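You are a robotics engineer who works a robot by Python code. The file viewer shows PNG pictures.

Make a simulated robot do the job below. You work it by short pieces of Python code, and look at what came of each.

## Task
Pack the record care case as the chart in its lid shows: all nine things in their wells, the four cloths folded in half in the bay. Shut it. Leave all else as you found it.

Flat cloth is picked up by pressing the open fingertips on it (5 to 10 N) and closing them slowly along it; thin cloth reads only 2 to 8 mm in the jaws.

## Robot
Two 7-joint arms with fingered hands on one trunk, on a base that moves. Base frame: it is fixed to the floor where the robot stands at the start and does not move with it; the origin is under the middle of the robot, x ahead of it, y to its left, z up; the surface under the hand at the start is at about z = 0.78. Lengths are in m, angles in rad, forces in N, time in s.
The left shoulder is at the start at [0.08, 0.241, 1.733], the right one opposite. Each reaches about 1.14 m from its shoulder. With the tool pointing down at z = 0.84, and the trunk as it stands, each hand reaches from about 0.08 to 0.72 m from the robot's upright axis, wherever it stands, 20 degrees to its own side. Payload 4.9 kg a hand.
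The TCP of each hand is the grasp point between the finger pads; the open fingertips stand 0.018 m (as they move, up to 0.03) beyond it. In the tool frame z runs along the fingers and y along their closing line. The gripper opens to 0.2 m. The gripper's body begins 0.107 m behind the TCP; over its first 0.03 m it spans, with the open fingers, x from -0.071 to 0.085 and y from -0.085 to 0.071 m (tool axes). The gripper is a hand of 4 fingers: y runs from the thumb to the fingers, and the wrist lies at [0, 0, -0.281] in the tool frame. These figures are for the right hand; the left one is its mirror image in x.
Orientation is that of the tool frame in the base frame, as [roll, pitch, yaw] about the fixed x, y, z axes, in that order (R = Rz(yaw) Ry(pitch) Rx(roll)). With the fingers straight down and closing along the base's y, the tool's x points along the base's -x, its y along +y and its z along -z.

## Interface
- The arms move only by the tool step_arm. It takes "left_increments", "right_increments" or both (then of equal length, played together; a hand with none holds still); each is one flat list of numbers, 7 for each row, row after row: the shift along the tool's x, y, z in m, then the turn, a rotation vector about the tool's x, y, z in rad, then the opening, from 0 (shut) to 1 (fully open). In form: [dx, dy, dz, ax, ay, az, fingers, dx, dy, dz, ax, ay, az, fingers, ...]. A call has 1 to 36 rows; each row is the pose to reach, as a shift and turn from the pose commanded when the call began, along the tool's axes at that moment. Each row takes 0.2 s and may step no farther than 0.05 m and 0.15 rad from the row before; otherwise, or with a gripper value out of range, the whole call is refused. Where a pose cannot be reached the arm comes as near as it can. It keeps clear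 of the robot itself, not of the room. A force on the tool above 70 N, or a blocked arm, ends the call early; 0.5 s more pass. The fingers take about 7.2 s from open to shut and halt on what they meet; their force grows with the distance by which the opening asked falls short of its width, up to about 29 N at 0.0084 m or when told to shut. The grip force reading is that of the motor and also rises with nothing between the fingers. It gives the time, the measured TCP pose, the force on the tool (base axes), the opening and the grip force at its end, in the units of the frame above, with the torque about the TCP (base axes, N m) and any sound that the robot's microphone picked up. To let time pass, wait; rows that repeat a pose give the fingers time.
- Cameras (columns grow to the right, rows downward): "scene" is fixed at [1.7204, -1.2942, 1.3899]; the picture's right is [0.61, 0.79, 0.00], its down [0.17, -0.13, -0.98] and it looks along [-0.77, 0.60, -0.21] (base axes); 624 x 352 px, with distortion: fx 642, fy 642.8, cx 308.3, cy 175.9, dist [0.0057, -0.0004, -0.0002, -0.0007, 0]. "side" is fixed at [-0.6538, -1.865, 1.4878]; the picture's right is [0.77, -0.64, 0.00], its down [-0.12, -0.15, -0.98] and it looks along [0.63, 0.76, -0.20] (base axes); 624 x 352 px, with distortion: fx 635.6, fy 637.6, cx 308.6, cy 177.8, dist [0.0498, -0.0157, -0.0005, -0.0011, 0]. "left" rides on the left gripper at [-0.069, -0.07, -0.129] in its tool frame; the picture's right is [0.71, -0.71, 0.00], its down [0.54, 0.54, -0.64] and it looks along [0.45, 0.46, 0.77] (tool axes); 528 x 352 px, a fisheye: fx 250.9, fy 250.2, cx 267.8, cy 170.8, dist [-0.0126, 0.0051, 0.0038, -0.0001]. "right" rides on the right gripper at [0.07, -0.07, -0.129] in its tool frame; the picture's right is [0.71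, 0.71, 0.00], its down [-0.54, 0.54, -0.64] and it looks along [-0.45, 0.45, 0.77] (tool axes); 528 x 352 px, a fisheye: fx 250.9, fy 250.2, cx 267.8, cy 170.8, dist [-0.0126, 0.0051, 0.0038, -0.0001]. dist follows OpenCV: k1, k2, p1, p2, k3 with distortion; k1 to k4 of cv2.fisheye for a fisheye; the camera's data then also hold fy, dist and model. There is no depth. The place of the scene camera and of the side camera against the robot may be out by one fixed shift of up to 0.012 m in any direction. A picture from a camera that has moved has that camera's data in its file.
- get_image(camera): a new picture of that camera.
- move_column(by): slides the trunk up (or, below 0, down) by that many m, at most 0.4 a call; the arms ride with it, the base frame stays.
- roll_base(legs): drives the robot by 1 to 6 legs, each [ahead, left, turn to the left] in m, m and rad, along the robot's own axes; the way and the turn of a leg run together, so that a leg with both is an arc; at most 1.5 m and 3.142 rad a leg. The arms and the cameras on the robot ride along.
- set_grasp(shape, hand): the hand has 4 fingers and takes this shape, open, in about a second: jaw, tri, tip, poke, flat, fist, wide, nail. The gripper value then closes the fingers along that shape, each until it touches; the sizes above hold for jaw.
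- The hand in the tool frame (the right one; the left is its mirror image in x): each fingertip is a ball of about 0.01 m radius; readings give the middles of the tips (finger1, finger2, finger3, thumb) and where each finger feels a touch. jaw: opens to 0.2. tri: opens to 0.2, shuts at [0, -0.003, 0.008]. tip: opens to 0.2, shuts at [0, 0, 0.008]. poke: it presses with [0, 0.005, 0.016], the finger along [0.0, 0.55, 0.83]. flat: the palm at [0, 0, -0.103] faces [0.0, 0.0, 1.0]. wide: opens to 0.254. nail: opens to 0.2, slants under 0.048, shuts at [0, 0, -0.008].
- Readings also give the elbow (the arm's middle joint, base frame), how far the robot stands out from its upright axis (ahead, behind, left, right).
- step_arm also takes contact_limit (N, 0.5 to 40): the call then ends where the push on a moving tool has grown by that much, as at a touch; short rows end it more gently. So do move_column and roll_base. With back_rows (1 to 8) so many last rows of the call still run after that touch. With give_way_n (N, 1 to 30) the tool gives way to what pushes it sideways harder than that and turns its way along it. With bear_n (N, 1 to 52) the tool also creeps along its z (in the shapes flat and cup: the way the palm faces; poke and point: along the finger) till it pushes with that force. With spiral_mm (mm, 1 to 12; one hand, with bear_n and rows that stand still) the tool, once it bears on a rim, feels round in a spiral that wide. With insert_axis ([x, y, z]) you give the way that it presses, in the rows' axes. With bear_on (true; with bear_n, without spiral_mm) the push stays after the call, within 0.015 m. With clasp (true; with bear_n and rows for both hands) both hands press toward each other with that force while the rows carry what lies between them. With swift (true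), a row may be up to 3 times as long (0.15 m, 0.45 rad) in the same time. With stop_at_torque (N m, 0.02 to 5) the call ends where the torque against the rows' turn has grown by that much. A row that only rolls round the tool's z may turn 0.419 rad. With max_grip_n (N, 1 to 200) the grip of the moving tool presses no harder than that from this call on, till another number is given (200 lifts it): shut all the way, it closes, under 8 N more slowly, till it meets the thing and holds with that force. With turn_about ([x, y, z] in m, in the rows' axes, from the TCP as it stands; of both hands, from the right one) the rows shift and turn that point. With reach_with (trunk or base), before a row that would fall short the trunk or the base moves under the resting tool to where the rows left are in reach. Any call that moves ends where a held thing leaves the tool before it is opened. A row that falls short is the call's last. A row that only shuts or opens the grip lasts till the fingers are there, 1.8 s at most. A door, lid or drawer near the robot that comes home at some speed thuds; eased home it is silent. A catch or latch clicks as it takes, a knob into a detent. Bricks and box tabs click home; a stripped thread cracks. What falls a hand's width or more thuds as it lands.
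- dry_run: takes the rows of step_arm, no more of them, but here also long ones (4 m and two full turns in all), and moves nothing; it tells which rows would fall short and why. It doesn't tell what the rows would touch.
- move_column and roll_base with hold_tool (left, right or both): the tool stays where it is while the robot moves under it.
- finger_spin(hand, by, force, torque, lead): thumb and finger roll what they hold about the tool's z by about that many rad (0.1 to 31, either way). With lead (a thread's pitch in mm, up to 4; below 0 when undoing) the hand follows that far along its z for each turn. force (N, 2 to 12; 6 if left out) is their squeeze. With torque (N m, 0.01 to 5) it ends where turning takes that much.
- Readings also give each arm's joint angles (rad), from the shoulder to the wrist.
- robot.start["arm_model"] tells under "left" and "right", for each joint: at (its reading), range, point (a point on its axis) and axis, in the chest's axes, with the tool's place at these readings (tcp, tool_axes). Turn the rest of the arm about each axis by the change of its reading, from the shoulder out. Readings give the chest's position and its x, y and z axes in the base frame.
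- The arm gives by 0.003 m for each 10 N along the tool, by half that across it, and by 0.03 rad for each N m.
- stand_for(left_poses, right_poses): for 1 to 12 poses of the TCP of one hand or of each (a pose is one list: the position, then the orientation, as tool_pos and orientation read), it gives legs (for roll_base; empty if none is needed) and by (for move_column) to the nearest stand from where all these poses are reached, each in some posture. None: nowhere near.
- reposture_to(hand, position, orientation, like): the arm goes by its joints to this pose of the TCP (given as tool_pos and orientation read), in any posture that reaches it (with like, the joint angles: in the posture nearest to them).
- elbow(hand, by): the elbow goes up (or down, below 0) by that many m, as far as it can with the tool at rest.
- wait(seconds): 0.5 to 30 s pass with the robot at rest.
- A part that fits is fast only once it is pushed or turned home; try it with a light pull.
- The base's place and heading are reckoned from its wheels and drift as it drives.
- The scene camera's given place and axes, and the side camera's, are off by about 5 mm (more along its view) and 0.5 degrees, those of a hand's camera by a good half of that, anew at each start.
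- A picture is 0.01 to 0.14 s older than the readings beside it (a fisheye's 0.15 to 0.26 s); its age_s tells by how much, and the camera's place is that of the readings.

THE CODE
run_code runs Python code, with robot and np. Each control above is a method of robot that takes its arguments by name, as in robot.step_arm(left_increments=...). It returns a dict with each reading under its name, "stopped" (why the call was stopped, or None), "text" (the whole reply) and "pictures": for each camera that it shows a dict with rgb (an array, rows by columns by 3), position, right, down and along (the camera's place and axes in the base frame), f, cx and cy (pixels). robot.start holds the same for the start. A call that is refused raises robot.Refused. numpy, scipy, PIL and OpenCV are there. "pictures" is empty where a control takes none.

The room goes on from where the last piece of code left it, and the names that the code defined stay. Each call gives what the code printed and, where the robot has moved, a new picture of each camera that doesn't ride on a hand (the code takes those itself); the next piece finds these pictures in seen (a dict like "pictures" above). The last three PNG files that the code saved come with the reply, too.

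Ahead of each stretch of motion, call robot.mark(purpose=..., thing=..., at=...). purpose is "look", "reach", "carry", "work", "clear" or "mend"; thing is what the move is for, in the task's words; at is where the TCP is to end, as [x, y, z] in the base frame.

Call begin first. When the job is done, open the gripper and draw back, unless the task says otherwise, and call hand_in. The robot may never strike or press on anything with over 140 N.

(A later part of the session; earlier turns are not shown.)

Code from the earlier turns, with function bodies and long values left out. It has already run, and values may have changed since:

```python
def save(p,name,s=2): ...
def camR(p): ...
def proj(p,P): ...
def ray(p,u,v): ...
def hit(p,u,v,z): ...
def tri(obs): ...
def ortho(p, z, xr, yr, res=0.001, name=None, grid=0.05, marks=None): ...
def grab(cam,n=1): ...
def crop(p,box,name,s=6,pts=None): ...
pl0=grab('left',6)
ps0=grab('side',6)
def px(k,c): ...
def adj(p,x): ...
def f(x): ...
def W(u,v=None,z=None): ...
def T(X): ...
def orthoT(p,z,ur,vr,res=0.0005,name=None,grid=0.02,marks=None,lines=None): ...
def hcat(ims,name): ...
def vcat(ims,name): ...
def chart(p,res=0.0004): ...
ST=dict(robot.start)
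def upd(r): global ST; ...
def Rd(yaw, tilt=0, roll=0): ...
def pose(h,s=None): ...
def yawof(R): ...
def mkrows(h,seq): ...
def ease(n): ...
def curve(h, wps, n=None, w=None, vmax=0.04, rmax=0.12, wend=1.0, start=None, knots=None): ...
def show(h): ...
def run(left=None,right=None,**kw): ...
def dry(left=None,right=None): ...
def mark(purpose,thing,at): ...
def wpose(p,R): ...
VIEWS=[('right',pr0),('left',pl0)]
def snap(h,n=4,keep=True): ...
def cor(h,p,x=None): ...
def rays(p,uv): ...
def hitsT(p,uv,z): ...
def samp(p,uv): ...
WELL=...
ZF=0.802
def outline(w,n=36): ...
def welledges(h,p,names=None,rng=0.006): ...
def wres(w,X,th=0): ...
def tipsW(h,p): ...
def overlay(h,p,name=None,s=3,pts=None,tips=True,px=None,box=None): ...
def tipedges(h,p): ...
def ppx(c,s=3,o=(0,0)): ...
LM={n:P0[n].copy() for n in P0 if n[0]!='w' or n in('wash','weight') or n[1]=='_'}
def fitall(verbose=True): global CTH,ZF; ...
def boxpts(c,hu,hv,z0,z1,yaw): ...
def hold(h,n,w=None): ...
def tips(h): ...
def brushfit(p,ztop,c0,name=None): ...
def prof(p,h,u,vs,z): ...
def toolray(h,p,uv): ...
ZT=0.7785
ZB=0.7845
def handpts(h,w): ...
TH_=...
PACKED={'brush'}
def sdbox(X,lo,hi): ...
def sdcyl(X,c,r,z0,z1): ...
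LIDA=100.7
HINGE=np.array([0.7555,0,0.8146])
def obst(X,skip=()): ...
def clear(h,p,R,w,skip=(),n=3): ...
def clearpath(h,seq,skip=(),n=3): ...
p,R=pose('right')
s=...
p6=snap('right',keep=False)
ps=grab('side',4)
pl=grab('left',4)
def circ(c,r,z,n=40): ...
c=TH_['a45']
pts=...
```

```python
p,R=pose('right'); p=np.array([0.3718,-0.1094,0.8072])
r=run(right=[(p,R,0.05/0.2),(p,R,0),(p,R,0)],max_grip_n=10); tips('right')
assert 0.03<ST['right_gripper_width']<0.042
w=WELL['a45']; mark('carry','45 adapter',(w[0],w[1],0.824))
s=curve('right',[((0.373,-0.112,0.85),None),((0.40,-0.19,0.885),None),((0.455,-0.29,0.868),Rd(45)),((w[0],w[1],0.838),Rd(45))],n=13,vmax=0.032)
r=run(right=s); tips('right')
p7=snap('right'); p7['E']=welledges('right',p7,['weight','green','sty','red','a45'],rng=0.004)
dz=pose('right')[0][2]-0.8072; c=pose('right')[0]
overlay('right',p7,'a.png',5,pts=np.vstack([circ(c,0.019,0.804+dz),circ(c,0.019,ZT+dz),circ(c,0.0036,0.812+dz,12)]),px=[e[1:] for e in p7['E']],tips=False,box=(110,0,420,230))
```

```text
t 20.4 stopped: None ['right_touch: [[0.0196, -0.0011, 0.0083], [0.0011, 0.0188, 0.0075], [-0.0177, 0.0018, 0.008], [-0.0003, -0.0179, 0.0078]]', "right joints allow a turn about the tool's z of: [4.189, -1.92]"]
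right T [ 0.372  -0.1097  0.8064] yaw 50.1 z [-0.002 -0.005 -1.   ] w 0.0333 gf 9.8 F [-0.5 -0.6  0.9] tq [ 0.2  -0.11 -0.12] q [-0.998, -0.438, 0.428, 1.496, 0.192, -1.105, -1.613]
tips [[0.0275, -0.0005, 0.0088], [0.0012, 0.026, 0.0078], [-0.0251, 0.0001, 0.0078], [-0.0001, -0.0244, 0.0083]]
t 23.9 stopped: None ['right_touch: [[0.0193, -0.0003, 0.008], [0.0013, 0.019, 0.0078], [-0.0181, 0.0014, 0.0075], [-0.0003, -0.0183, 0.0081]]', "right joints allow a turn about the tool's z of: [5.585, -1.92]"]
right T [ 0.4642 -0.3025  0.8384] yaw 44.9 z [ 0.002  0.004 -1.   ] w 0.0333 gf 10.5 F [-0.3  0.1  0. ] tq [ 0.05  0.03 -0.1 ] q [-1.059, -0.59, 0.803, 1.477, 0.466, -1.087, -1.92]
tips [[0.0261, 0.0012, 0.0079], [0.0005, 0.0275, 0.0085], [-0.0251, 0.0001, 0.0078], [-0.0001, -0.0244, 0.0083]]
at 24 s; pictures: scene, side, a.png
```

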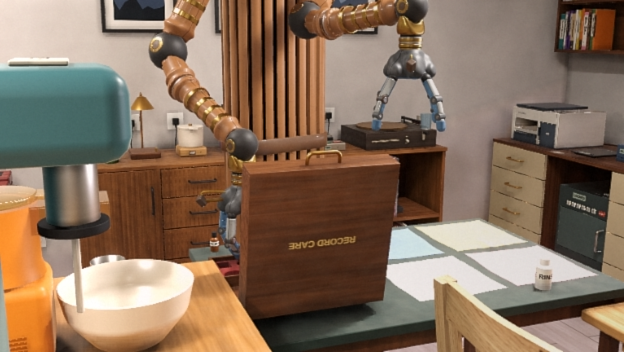

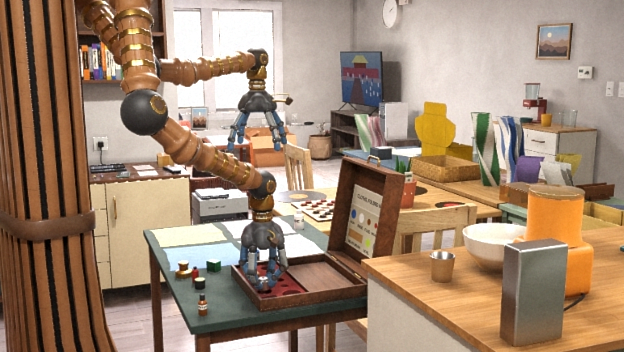

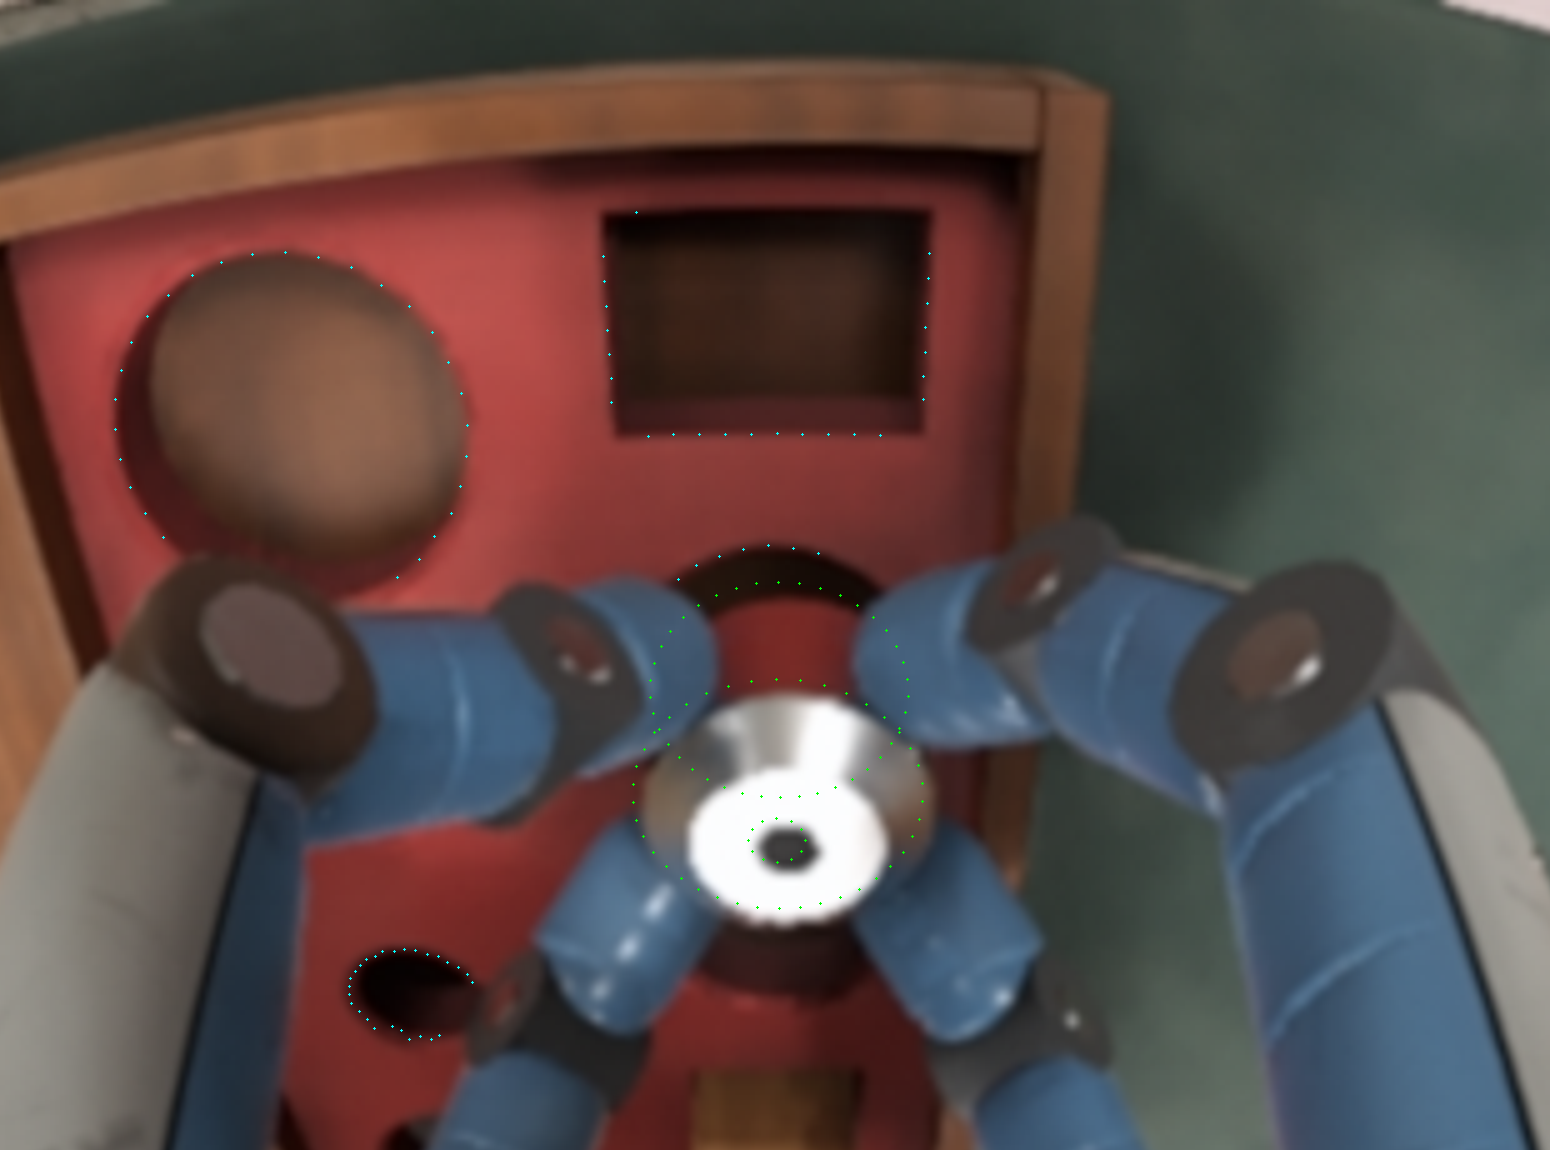

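```python
p7['E']=[e for e in p7['E'] if not(e[0]=='red' and e[2]>203)]
p6['PT']={'a45':ppx((1110,837),5,(40,0))}; p6['E']=welledges('right',p6,['rinse','wash'],rng=0.004); VIEWS.append(('right',p6))
fitall()
q=cor('right',p7); w=WELL['a45']
# where the well's near arc shows in this picture, against the model
X=hitsT(q,[e[1:] for e in p7['E'] if e[0]=='a45'],ZF); print('well arc res',wres(np.array(w),X).round(4))
print('hole at z+0', hitsT(q,[ppx((789,849),5,(110,0))],0.8384+0.0051),pose('right')[0])
```

```text
0 right 338 rms mm 0.82 dx [ 0.3  0.  -0.  -0.4  0.7  0.8] pt max 0.44
1 left 225 rms mm 0.64 dx [ 0.  -0.  -0.1 -0.  -0.1  0.2] pt max 0.46
2 right 287 rms mm 0.29 dx [-0.3 -0.3 -0.1  0.5 -1.2  0.3] pt max 0.48
3 right 158 rms mm 0.45 dx [-0.2  0.5 -1.1 -0.8 -2.7 -0.5] pt max 0.22
4 right 74 rms mm 0.17 dx [ 0.2 -0.3  0.1  0.3  0.3  0.3] pt max 0.03
5 right 87 rms mm 0.29 dx [-0.2  0.1  0.5 -0.1  0.9 -0.9] pt max 0.00
6 right 68 rms mm 0.28 dx [ 0.2  0.1  0.1  0.2  0.3 -0.1] pt max 0.13
HE r [ 1.3 -2.5  0.7 -3.3 -0.2  0.1] l [ 0.6 -0.2 -2.7 -0.7 -2.7  4.4] ZF 0.8019 +- 0.0017 th 0.00 tip [ 0.0104 -0.0001]
wash [ 0.5359 -0.11    0.0196] [0.9 1.1]
rinse [ 0.5359 -0.172   0.0199] [0.9 1. ]
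sty [ 0.5359 -0.2287  0.0129] [0.9 1. ]
red [ 0.5354 -0.2798  0.0104] [0.9 1. ]
weight [ 0.5351 -0.3437  0.0277] [0.9 1. ]
level [ 0.4662 -0.2461  0.017 ] [0.8 1. ]
a45 [ 0.4657 -0.3022  0.0198] [0.8 1. ]
brush [ 0.4659 -0.1481  0.0169  0.0606] [0.9 1. ]
green [ 0.4658 -0.3563  0.021   0.0157] [0.8 1. ]
{'level': [0.3109, -0.1441, 0.8079], 'a45': [0.3722, -0.1099, 0.8118], 'sty': [0.2768, -0.3431, 0.8365], 'green': [0.3853, -0.0037, 0.8115], 'wash': [0.5181, -0.0188, 0.8554], 'red': [0.3077, -0.0912, 0.8281], 'weight': [0.2857, -0.0167, 0.8242], 'rinse': [0.8226, 0.3674, 0.8509], 'FL': [0.4272, -0.0705, 0.8149], 'FR': [0.4268, -0.3902, 0.8149], 'b_fl': [0.5165, 0.2768, 0.7792]}
well arc res [0.0011 0.0011 0.0011 0.001  0.0007 0.0008 0.0006]
hole at z+0 [[ 0.46274608 -0.30116641  0.8435    ]] [ 0.46418489 -0.30246255  0.8384    ]
at 24 s; pictures: none, as the robot has not moved
```

```python
p,R=pose('right'); tgt=p+[0.0028,-0.0006,0]
s=[(np.r_[tgt[:2],z],R,0.0) for z in(0.836,0.834,0.831,0.828,0.825)]
r=run(right=s,contact_limit=6)
tips('right')
p8=snap('right',keep=False); overlay('right',p8,'a.png',5,tips=False,box=(110,0,420,230))
ps=grab('side',4); crop(ps,(225,245,305,315),'c.png',10)
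```

```text
t 25.2 stopped: None ['right_touch: [[0.0189, 0.0008, 0.0082], [0.001, 0.0197, 0.0083], [-0.0182, 0.0011, 0.0085], [-0.0005, -0.0169, 0.0075]]', "right joints allow a turn about the tool's z of: [5.585, -1.92]"]
right T [ 0.4681 -0.3028  0.8247] yaw 44.8 z [ 0.003  0.003 -1.   ] w 0.0333 gf 10.1 F [ 0.  -0.4  0.4] tq [ 0.04  0.13 -0.09] q [-1.08, -0.567, 0.826, 1.422, 0.466, -1.059, -1.937]
tips [[0.0261, 0.0012, 0.0079], [0.0002, 0.0275, 0.0077], [-0.0249, 0.0016, 0.0076], [-0.0001, -0.0244, 0.0069]]
at 25 s; pictures: scene, side, a.png, c.png
```

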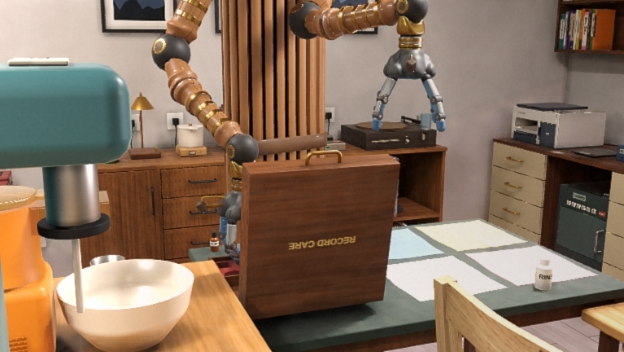

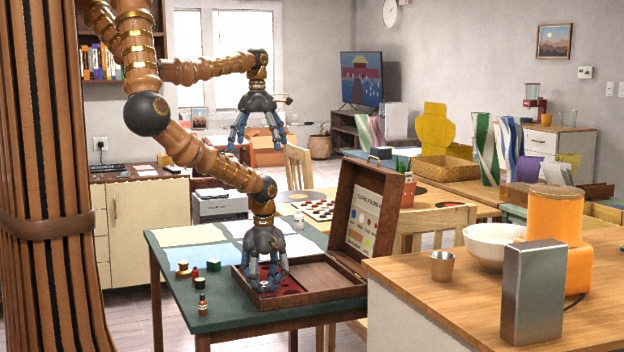

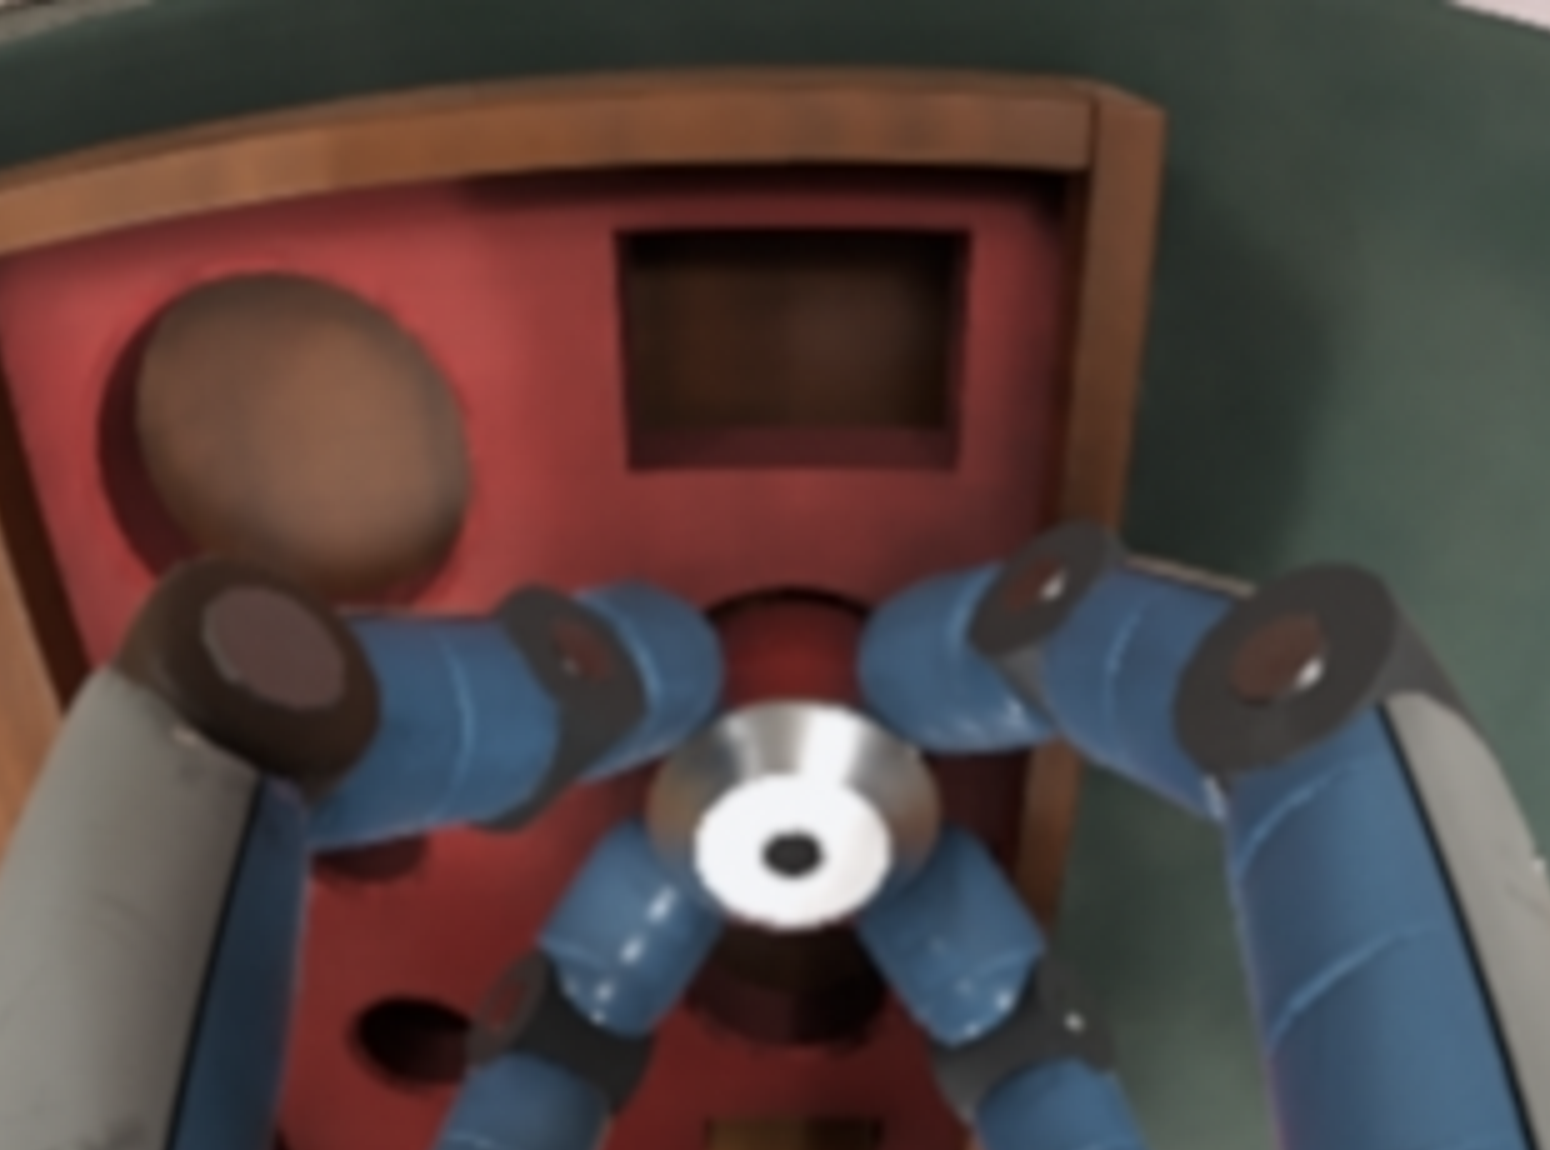

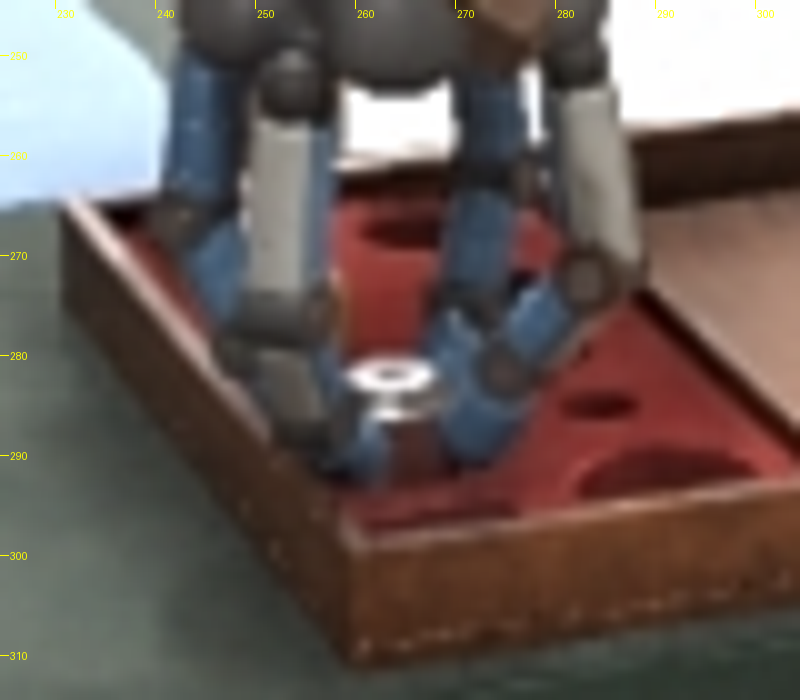

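```python
mark('clear','45 adapter',(0.467,-0.3025,0.86))
p,R=pose('right')
r=run(right=[(p,R,0.043/0.2)]); PACKED.add('a45')
t=TH_['level']; t[:2]=T(LM['level'])[:2]
mark('reach','level',(t[0],t[1],0.8105))
s=curve('right',[((0.463,-0.298,0.85),None),((0.39,-0.225,0.872),None),((t[0]+0.005,t[1]-0.005,0.848),Rd(45)),((t[0],t[1],0.828),None),((t[0],t[1],0.8105),Rd(45))],n=13,w=0.049,vmax=0.032)
clearpath('right',s[2:],skip=('level',))
r=run(right=s)
p9=snap('right',keep=False); overlay('right',p9,'a.png',3,pts=np.vstack([circ(t,0.016,0.8079),circ(t,0.016,ZT),circ(WELL['a45'],0.0125,0.8175)]))
ps=grab('side',4); pl=grab('left',4); hcat([crop(pl,(370,0,490,120),None,6,pts=W(circ(WELL['a45'],0.0125,0.8175,16))),crop(ps,(185,230,295,310),None,9)],'c.png')
```

```text
t 26.5 stopped: None ["right joints allow a turn about the tool's z of: [5.585, -1.92]"]
right T [ 0.468  -0.3031  0.8253] yaw 44.9 z [ 0.003  0.003 -1.   ] w 0.0423 gf 0.0 F [ 0.2 -0.3  1.3] tq [ 0.04  0.14 -0.09] q [-1.08, -0.567, 0.824, 1.424, 0.466, -1.061, -1.937]
clear [('red', (0.014, 10)), ('a45', (0.0195, 0)), ('front', (0.0224, 0))]
t 29.7 stopped: None ["right joints allow a turn about the tool's z of: [2.618, -2.269]"]
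right T [ 0.311  -0.1435  0.8099] yaw 44.9 z [ 0.002  0.001 -1.   ] w 0.0486 gf 0.0 F [ 0.  -0.4  0.7] tq [ 0.09 -0.01 -0.01] q [-0.873, -0.559, 0.272, 1.587, 0.162, -1.049, -1.48]
at 30 s; pictures: scene, side, a.png, c.png
```

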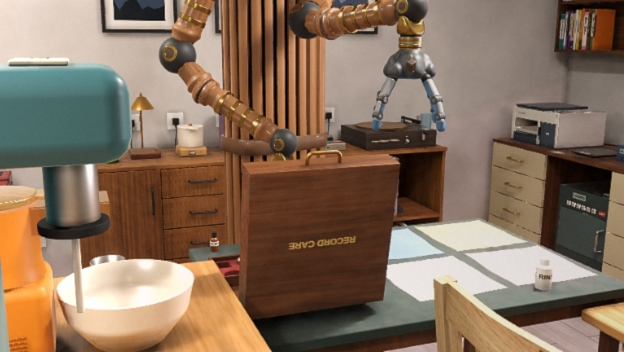

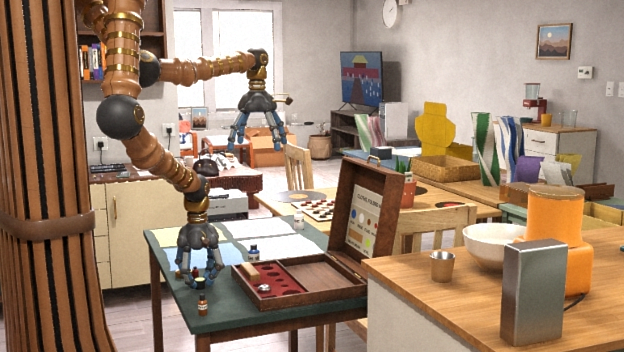

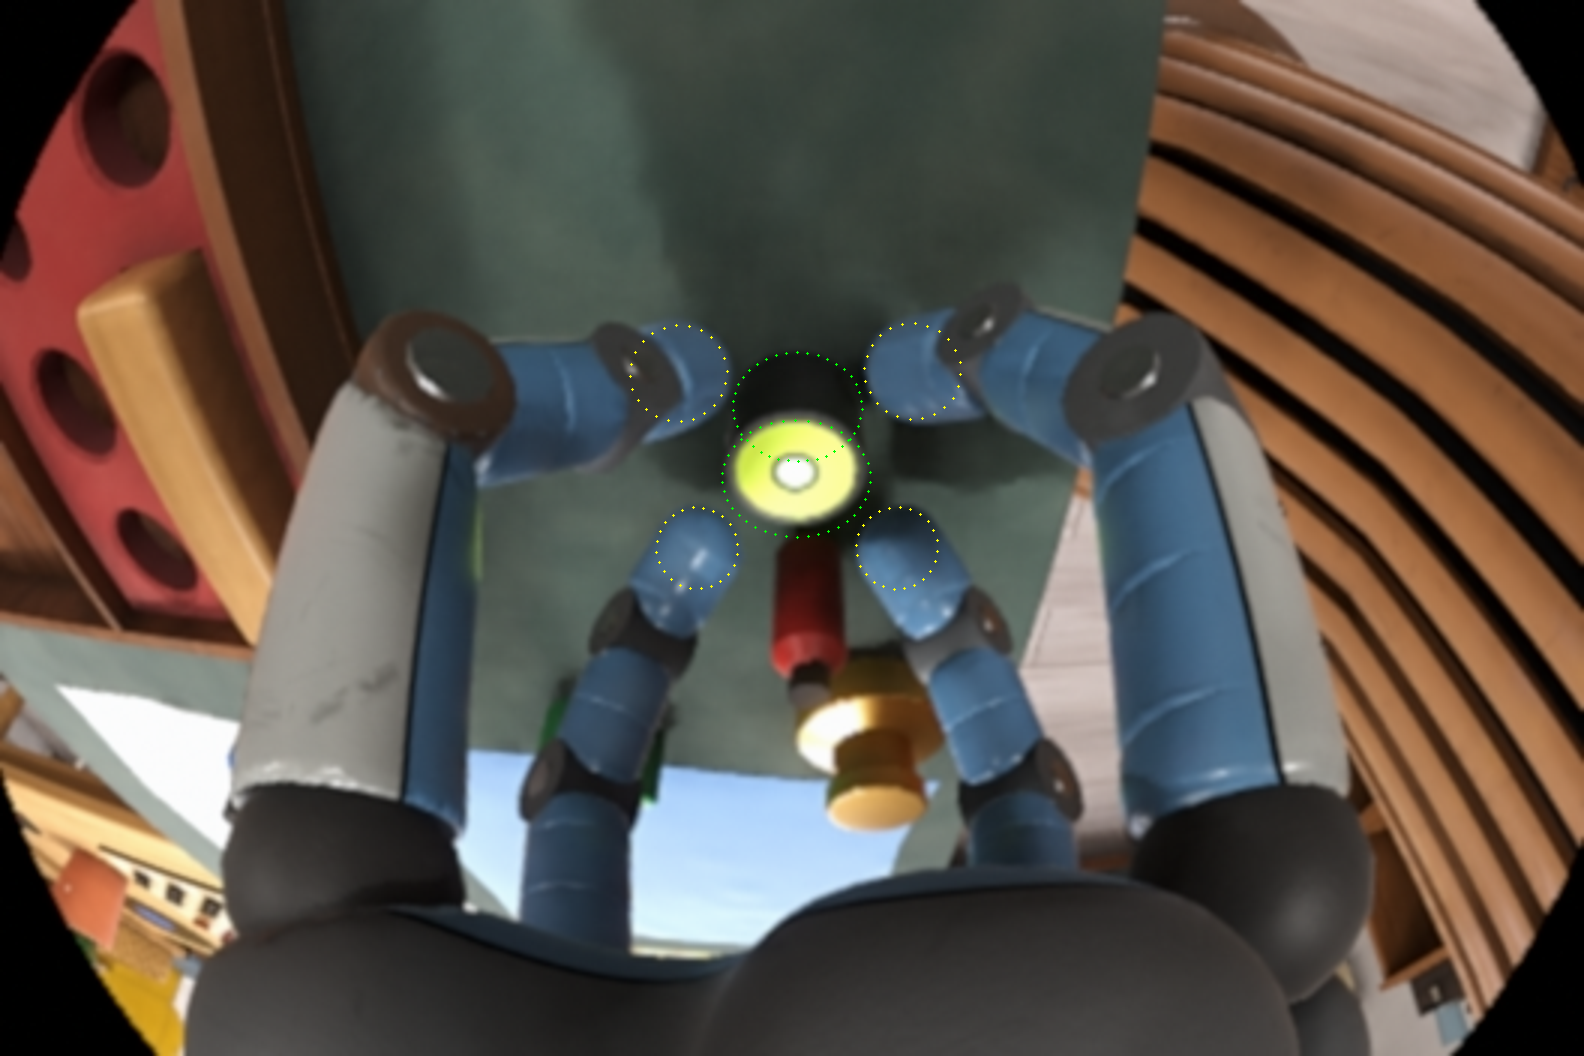

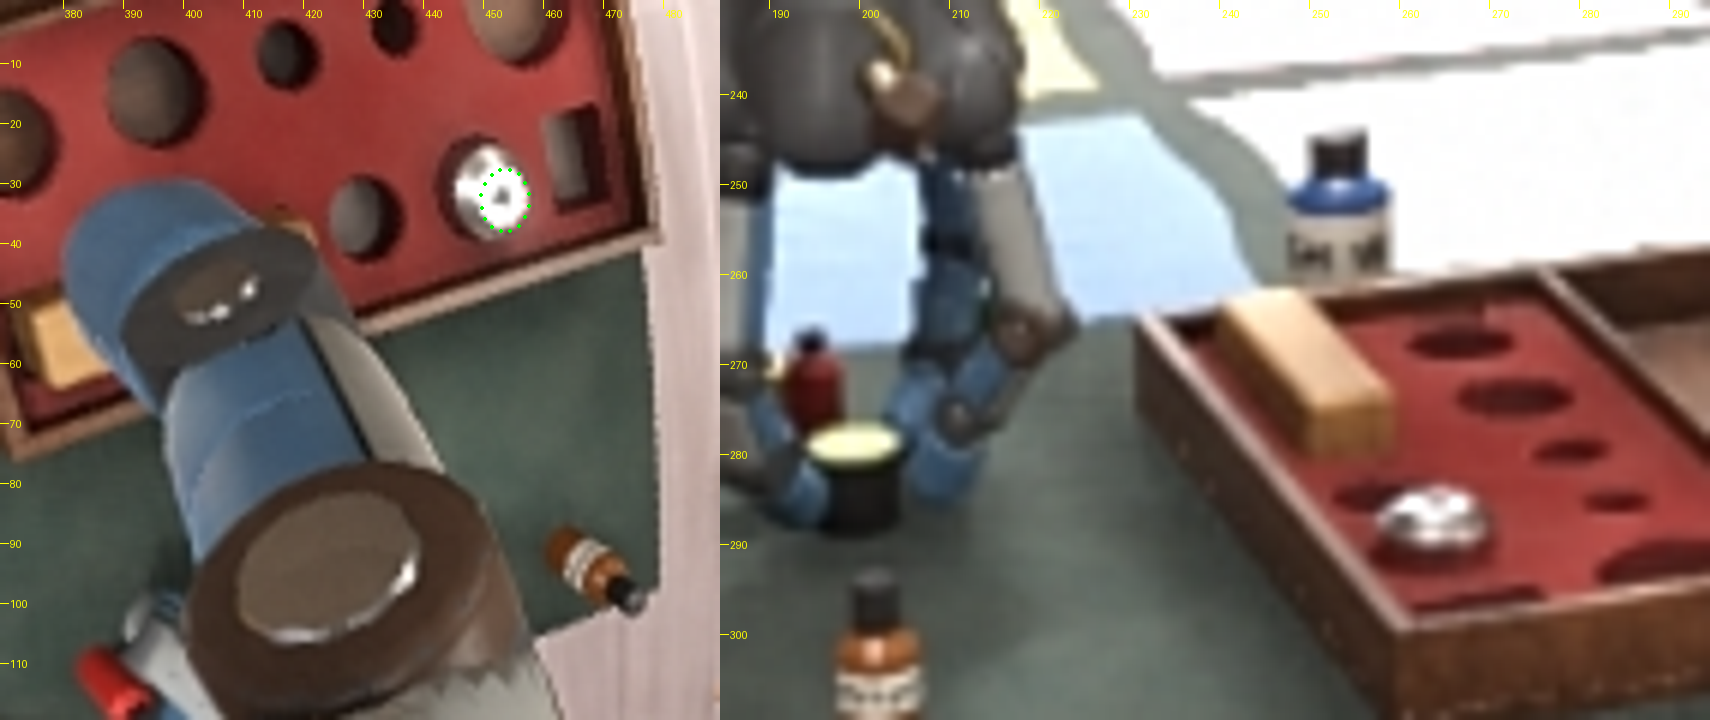

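```python
p,R=pose('right'); p=np.array([0.3112,-0.1442,0.8085])
r=run(right=[(p,R,0.045/0.2),(p,R,0),(p,R,0)],max_grip_n=10); tips('right'); zg=pose('right')[0][2]
assert 0.022<ST['right_gripper_width']<0.036
w=WELL['level']; mark('carry','level',(w[0],w[1],0.824))
s=curve('right',[((0.313,-0.147,0.845),None),((0.38,-0.195,0.878),None),((0.455,-0.24,0.866),Rd(45)),((w[0]+0.0015,w[1]-0.0003,0.838),Rd(45))],n=12,vmax=0.032)
r=run(right=s); tips('right')
p10=snap('right'); p10['E']=welledges('right',p10,['weight','green','red','level'],rng=0.004)
dz=pose('right')[0][2]-zg; c=pose('right')[0]
overlay('right',p10,'a.png',5,pts=np.vstack([circ(c,0.016,0.8055+dz),circ(c,0.016,ZT+dz),circ(c,0.0045,0.8065+dz,12),circ(w,w[2],ZF,60)]),px=[e[1:] for e in p10['E']],tips=False,box=(110,0,420,230))
```

```text
t 31.9 stopped: None ['right_touch: [[0.0149, 0.0, 0.0086], [-0.0002, 0.0148, 0.0075], [-0.0165, 0.0005, 0.0078], [0.0002, -0.0153, 0.0083]]', "right joints allow a turn about the tool's z of: [2.618, -2.269]"]
right T [ 0.311  -0.1439  0.8089] yaw 44.9 z [ 0.002  0.001 -1.   ] w 0.0273 gf 9.4 F [ 0.2 -0.   0.4] tq [0.02 0.05 0.  ] q [-0.873, -0.557, 0.274, 1.583, 0.162, -1.045, -1.482]
tips [[0.0221, 0.0006, 0.0079], [0.0001, 0.023, 0.007], [-0.0222, -0.0002, 0.0088], [0.0, -0.0231, 0.0083]]
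t 35.4 stopped: None ['right_touch: [[0.0156, -0.0008, 0.0088], [0.0004, 0.0152, 0.0071], [-0.0152, -0.0001, 0.0076], [-0.0003, -0.0155, 0.0076]]', "right joints allow a turn about the tool's z of: [5.411, -1.92]"]
right T [ 0.4688 -0.2473  0.8377] yaw 44.8 z [-0.002 -0.005 -1.   ] w 0.028 gf 10.1 F [-0.9  0.2 -0.5] tq [ 0.03 -0.14 -0.11] q [-1.038, -0.499, 0.782, 1.487, 0.372, -1.147, -1.878]
tips [[0.0221, 0.0006, 0.0079], [-0.0001, 0.0216, 0.0063], [-0.0222, -0.0002, 0.0088], [0.0, -0.0231, 0.0083]]
at 35 s; pictures: scene, side, a.png
```

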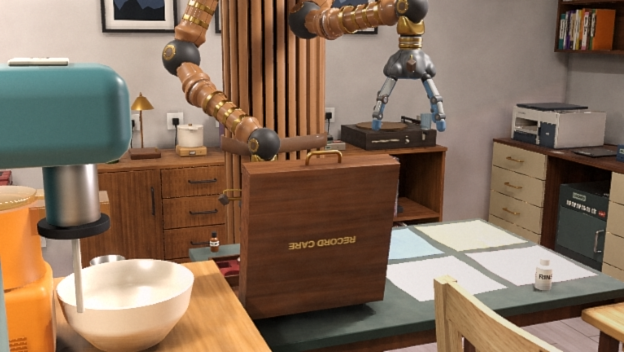

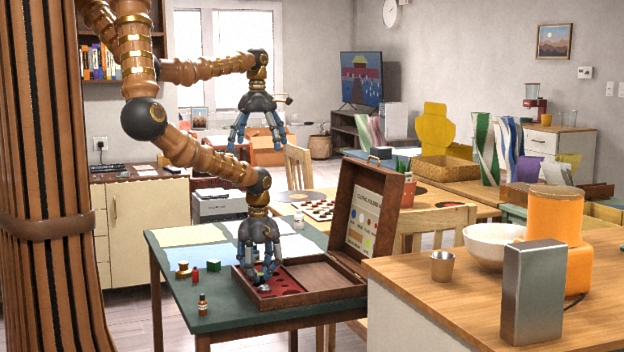

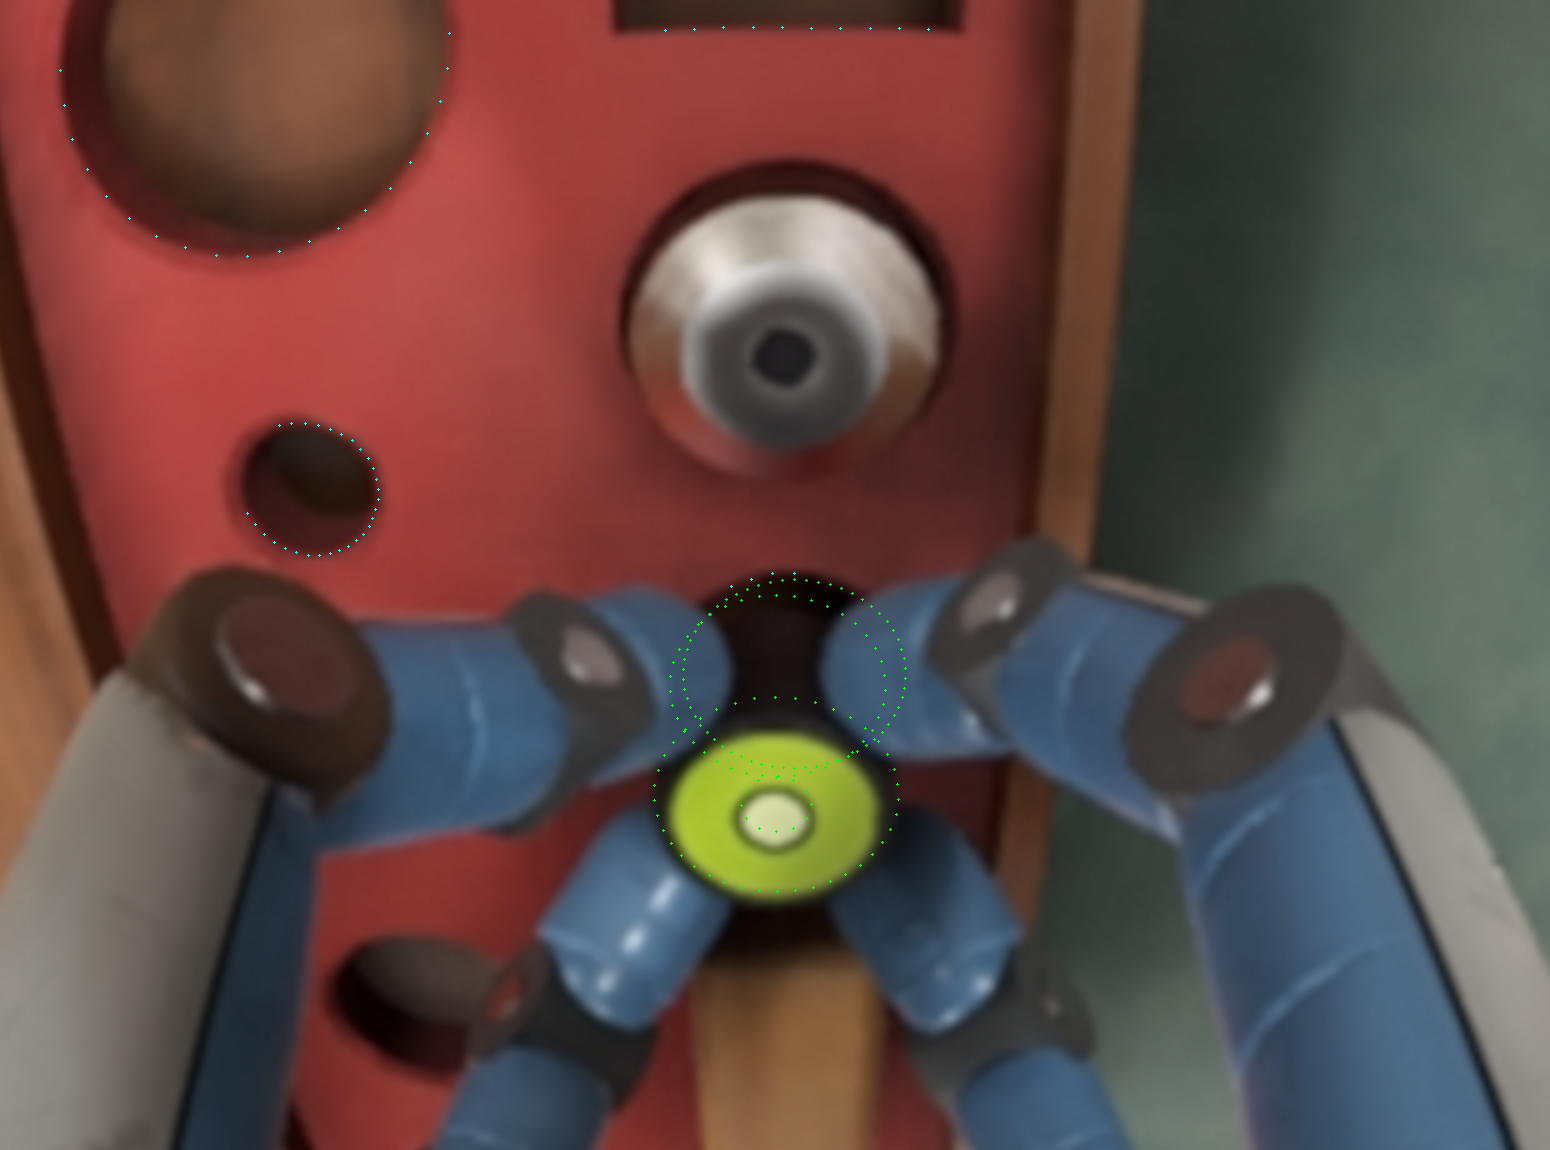

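```python
p,R=pose('right'); tgt=np.array([0.4664,-0.2462,0])
s=[(np.r_[tgt[:2],z],R,0.0) for z in(0.836,0.834,0.831,0.827,0.8235)]
r=run(right=s,contact_limit=6)
tips('right')
p11=snap('right',keep=False); overlay('right',p11,'a.png',5,tips=False,box=(110,0,420,230))
orthoT(cor('left',pl0),0.8115,(0.35,0.42),(-0.04,0.035),0.0001,'b.png',grid=0.005)
```

```text
t 36.8 stopped: None ['right_touch: [[0.0153, -0.0002, 0.0093], [0.0, 0.0144, 0.0073], [-0.0169, 0.0001, 0.0088], [0.0002, -0.0156, 0.0072]]', "right joints allow a turn about the tool's z of: [5.411, -1.92]"]
right T [ 0.466  -0.2453  0.8235] yaw 44.9 z [-0.002 -0.005 -1.   ] w 0.028 gf 9.6 F [0.2 0.2 0.9] tq [-0.09  0.11 -0.09] q [-1.045, -0.483, 0.782, 1.442, 0.367, -1.117, -1.883]
tips [[0.0216, -0.0016, 0.0078], [-0.0001, 0.0216, 0.0063], [-0.0222, -0.0002, 0.0088], [0.0, -0.0231, 0.0083]]
at 37 s; pictures: scene, side, a.png, b.png
```

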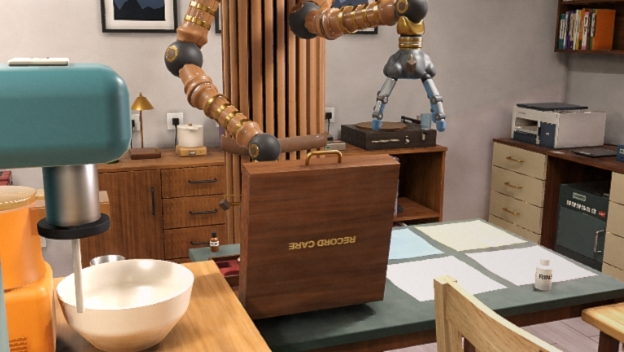

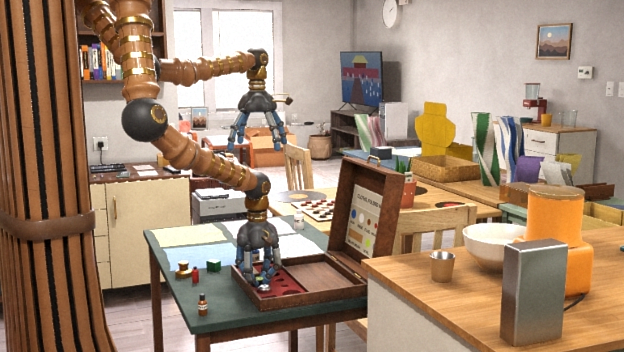

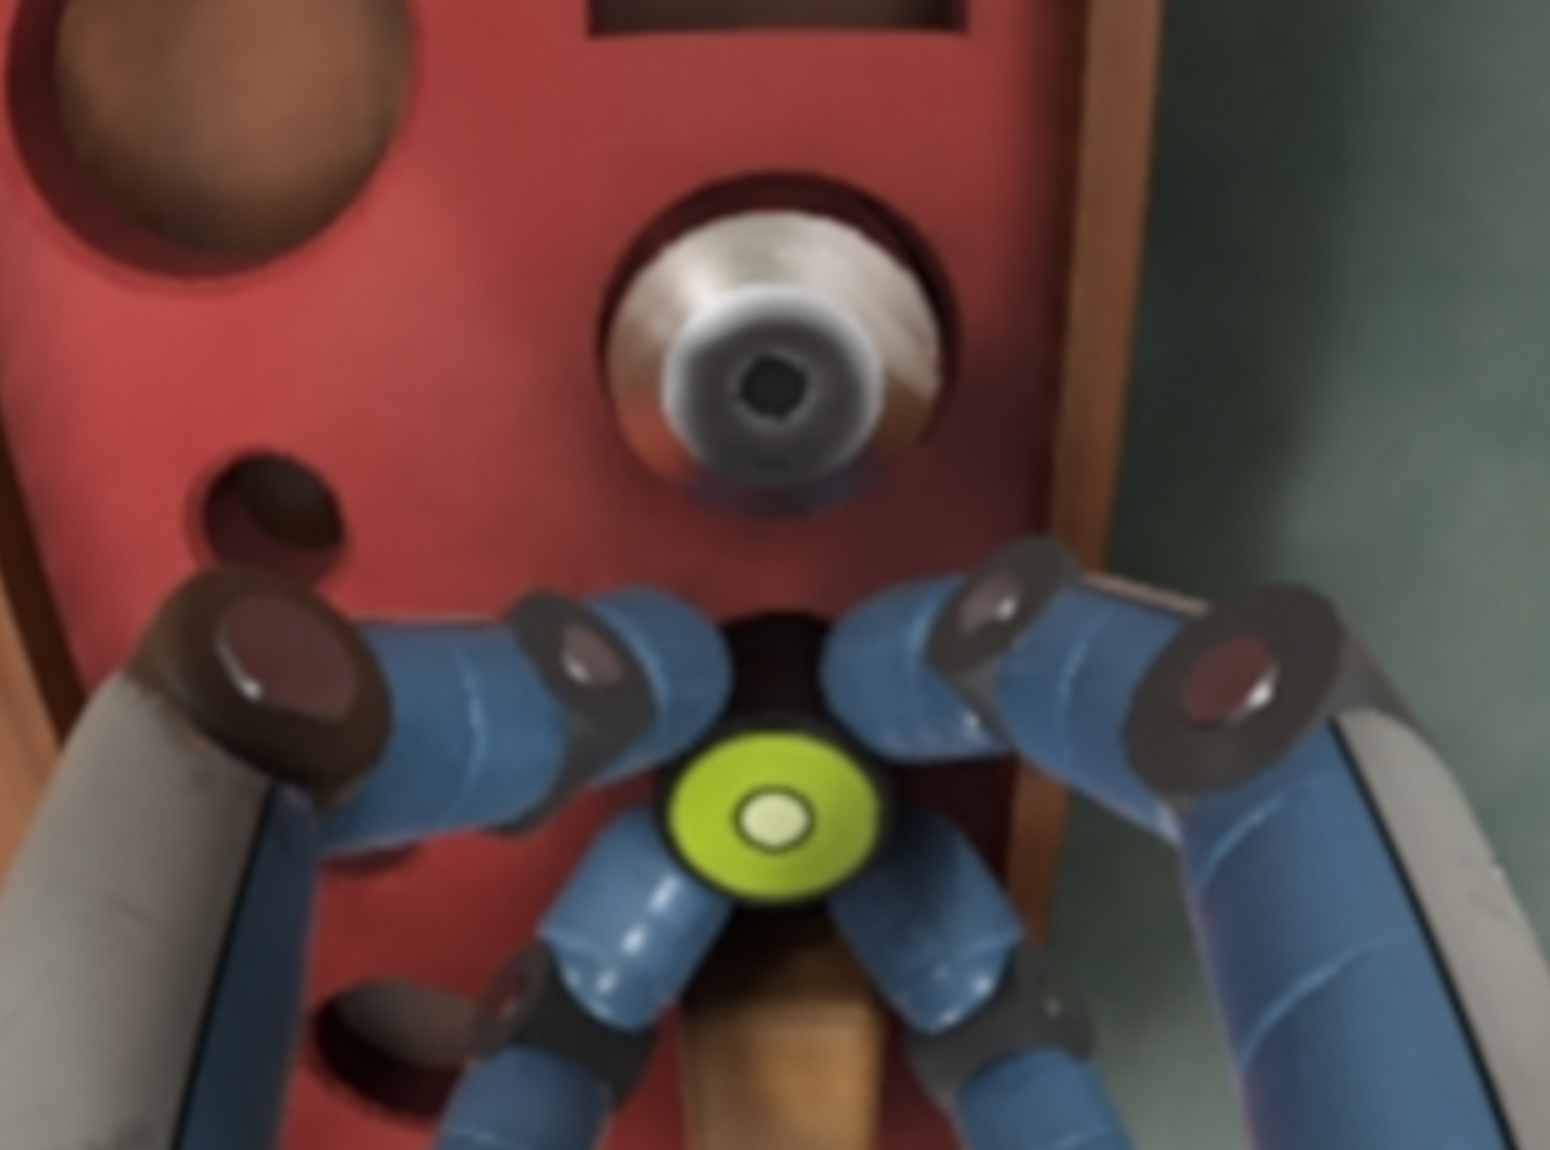

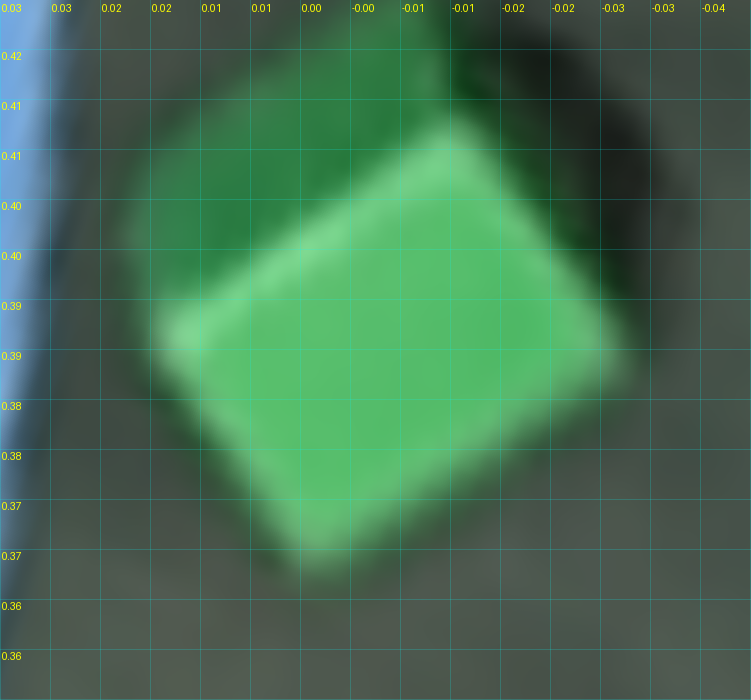

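```python
mark('clear','level',(0.466,-0.246,0.86))
p,R=pose('right')
r=run(right=[(p,R,0.037/0.2)]); PACKED.add('level')
t=TH_['green']; t[:2]=(0.3854,-0.0037)
mark('reach','green spare box',(t[0],t[1],0.815))
s=curve('right',[((0.464,-0.243,0.852),None),((0.42,-0.13,0.882),None),((t[0]+0.001,t[1]-0.008,0.855),Rd(35.6)),((t[0],t[1],0.833),None),((t[0],t[1],0.815),Rd(35.6))],n=14,w=0.056,vmax=0.032)
clearpath('right',s[2:],skip=('green',))
r=run(right=s)
p12=snap('right',keep=False); overlay('right',p12,'a.png',4,pts=boxpts(t,0.019,0.015,ZT,0.8115,-54.4),box=(90,0,440,260))
ps=grab('side',4); pl=grab('left',4); hcat([crop(cor('left',pl),(370,0,490,120),None,6,pts=W(circ(WELL['level'],0.014,0.8135,16))),crop(ps,(185,230,295,310),None,9)],'c.png')
```

```text
t 38.3 stopped: None ["right joints allow a turn about the tool's z of: [5.411, -1.92]"]
right T [ 0.4662 -0.2459  0.8235] yaw 44.9 z [-0.002 -0.005 -1.   ] w 0.0353 gf 0.1 F [0.3 0.3 0.9] tq [-0.05  0.09 -0.09] q [-1.045, -0.483, 0.782, 1.442, 0.367, -1.115, -1.883]
clear [('brush', (0.0184, 0)), ('front', (0.0195, 14)), ('lwall', (0.0195, 14))]
t 42.1 stopped: None ["right joints allow a turn about the tool's z of: [4.538, -2.094]"]
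right T [ 0.3852 -0.004   0.8148] yaw 35.7 z [-0.005 -0.002 -1.   ] w 0.0549 gf 0.1 F [-0.7 -0.4  1.3] tq [ 0.06 -0.13 -0.06] q [-0.958, -0.253, 0.377, 1.421, 0.101, -1.189, -1.325]
at 42 s; pictures: scene, side, a.png, c.png
```

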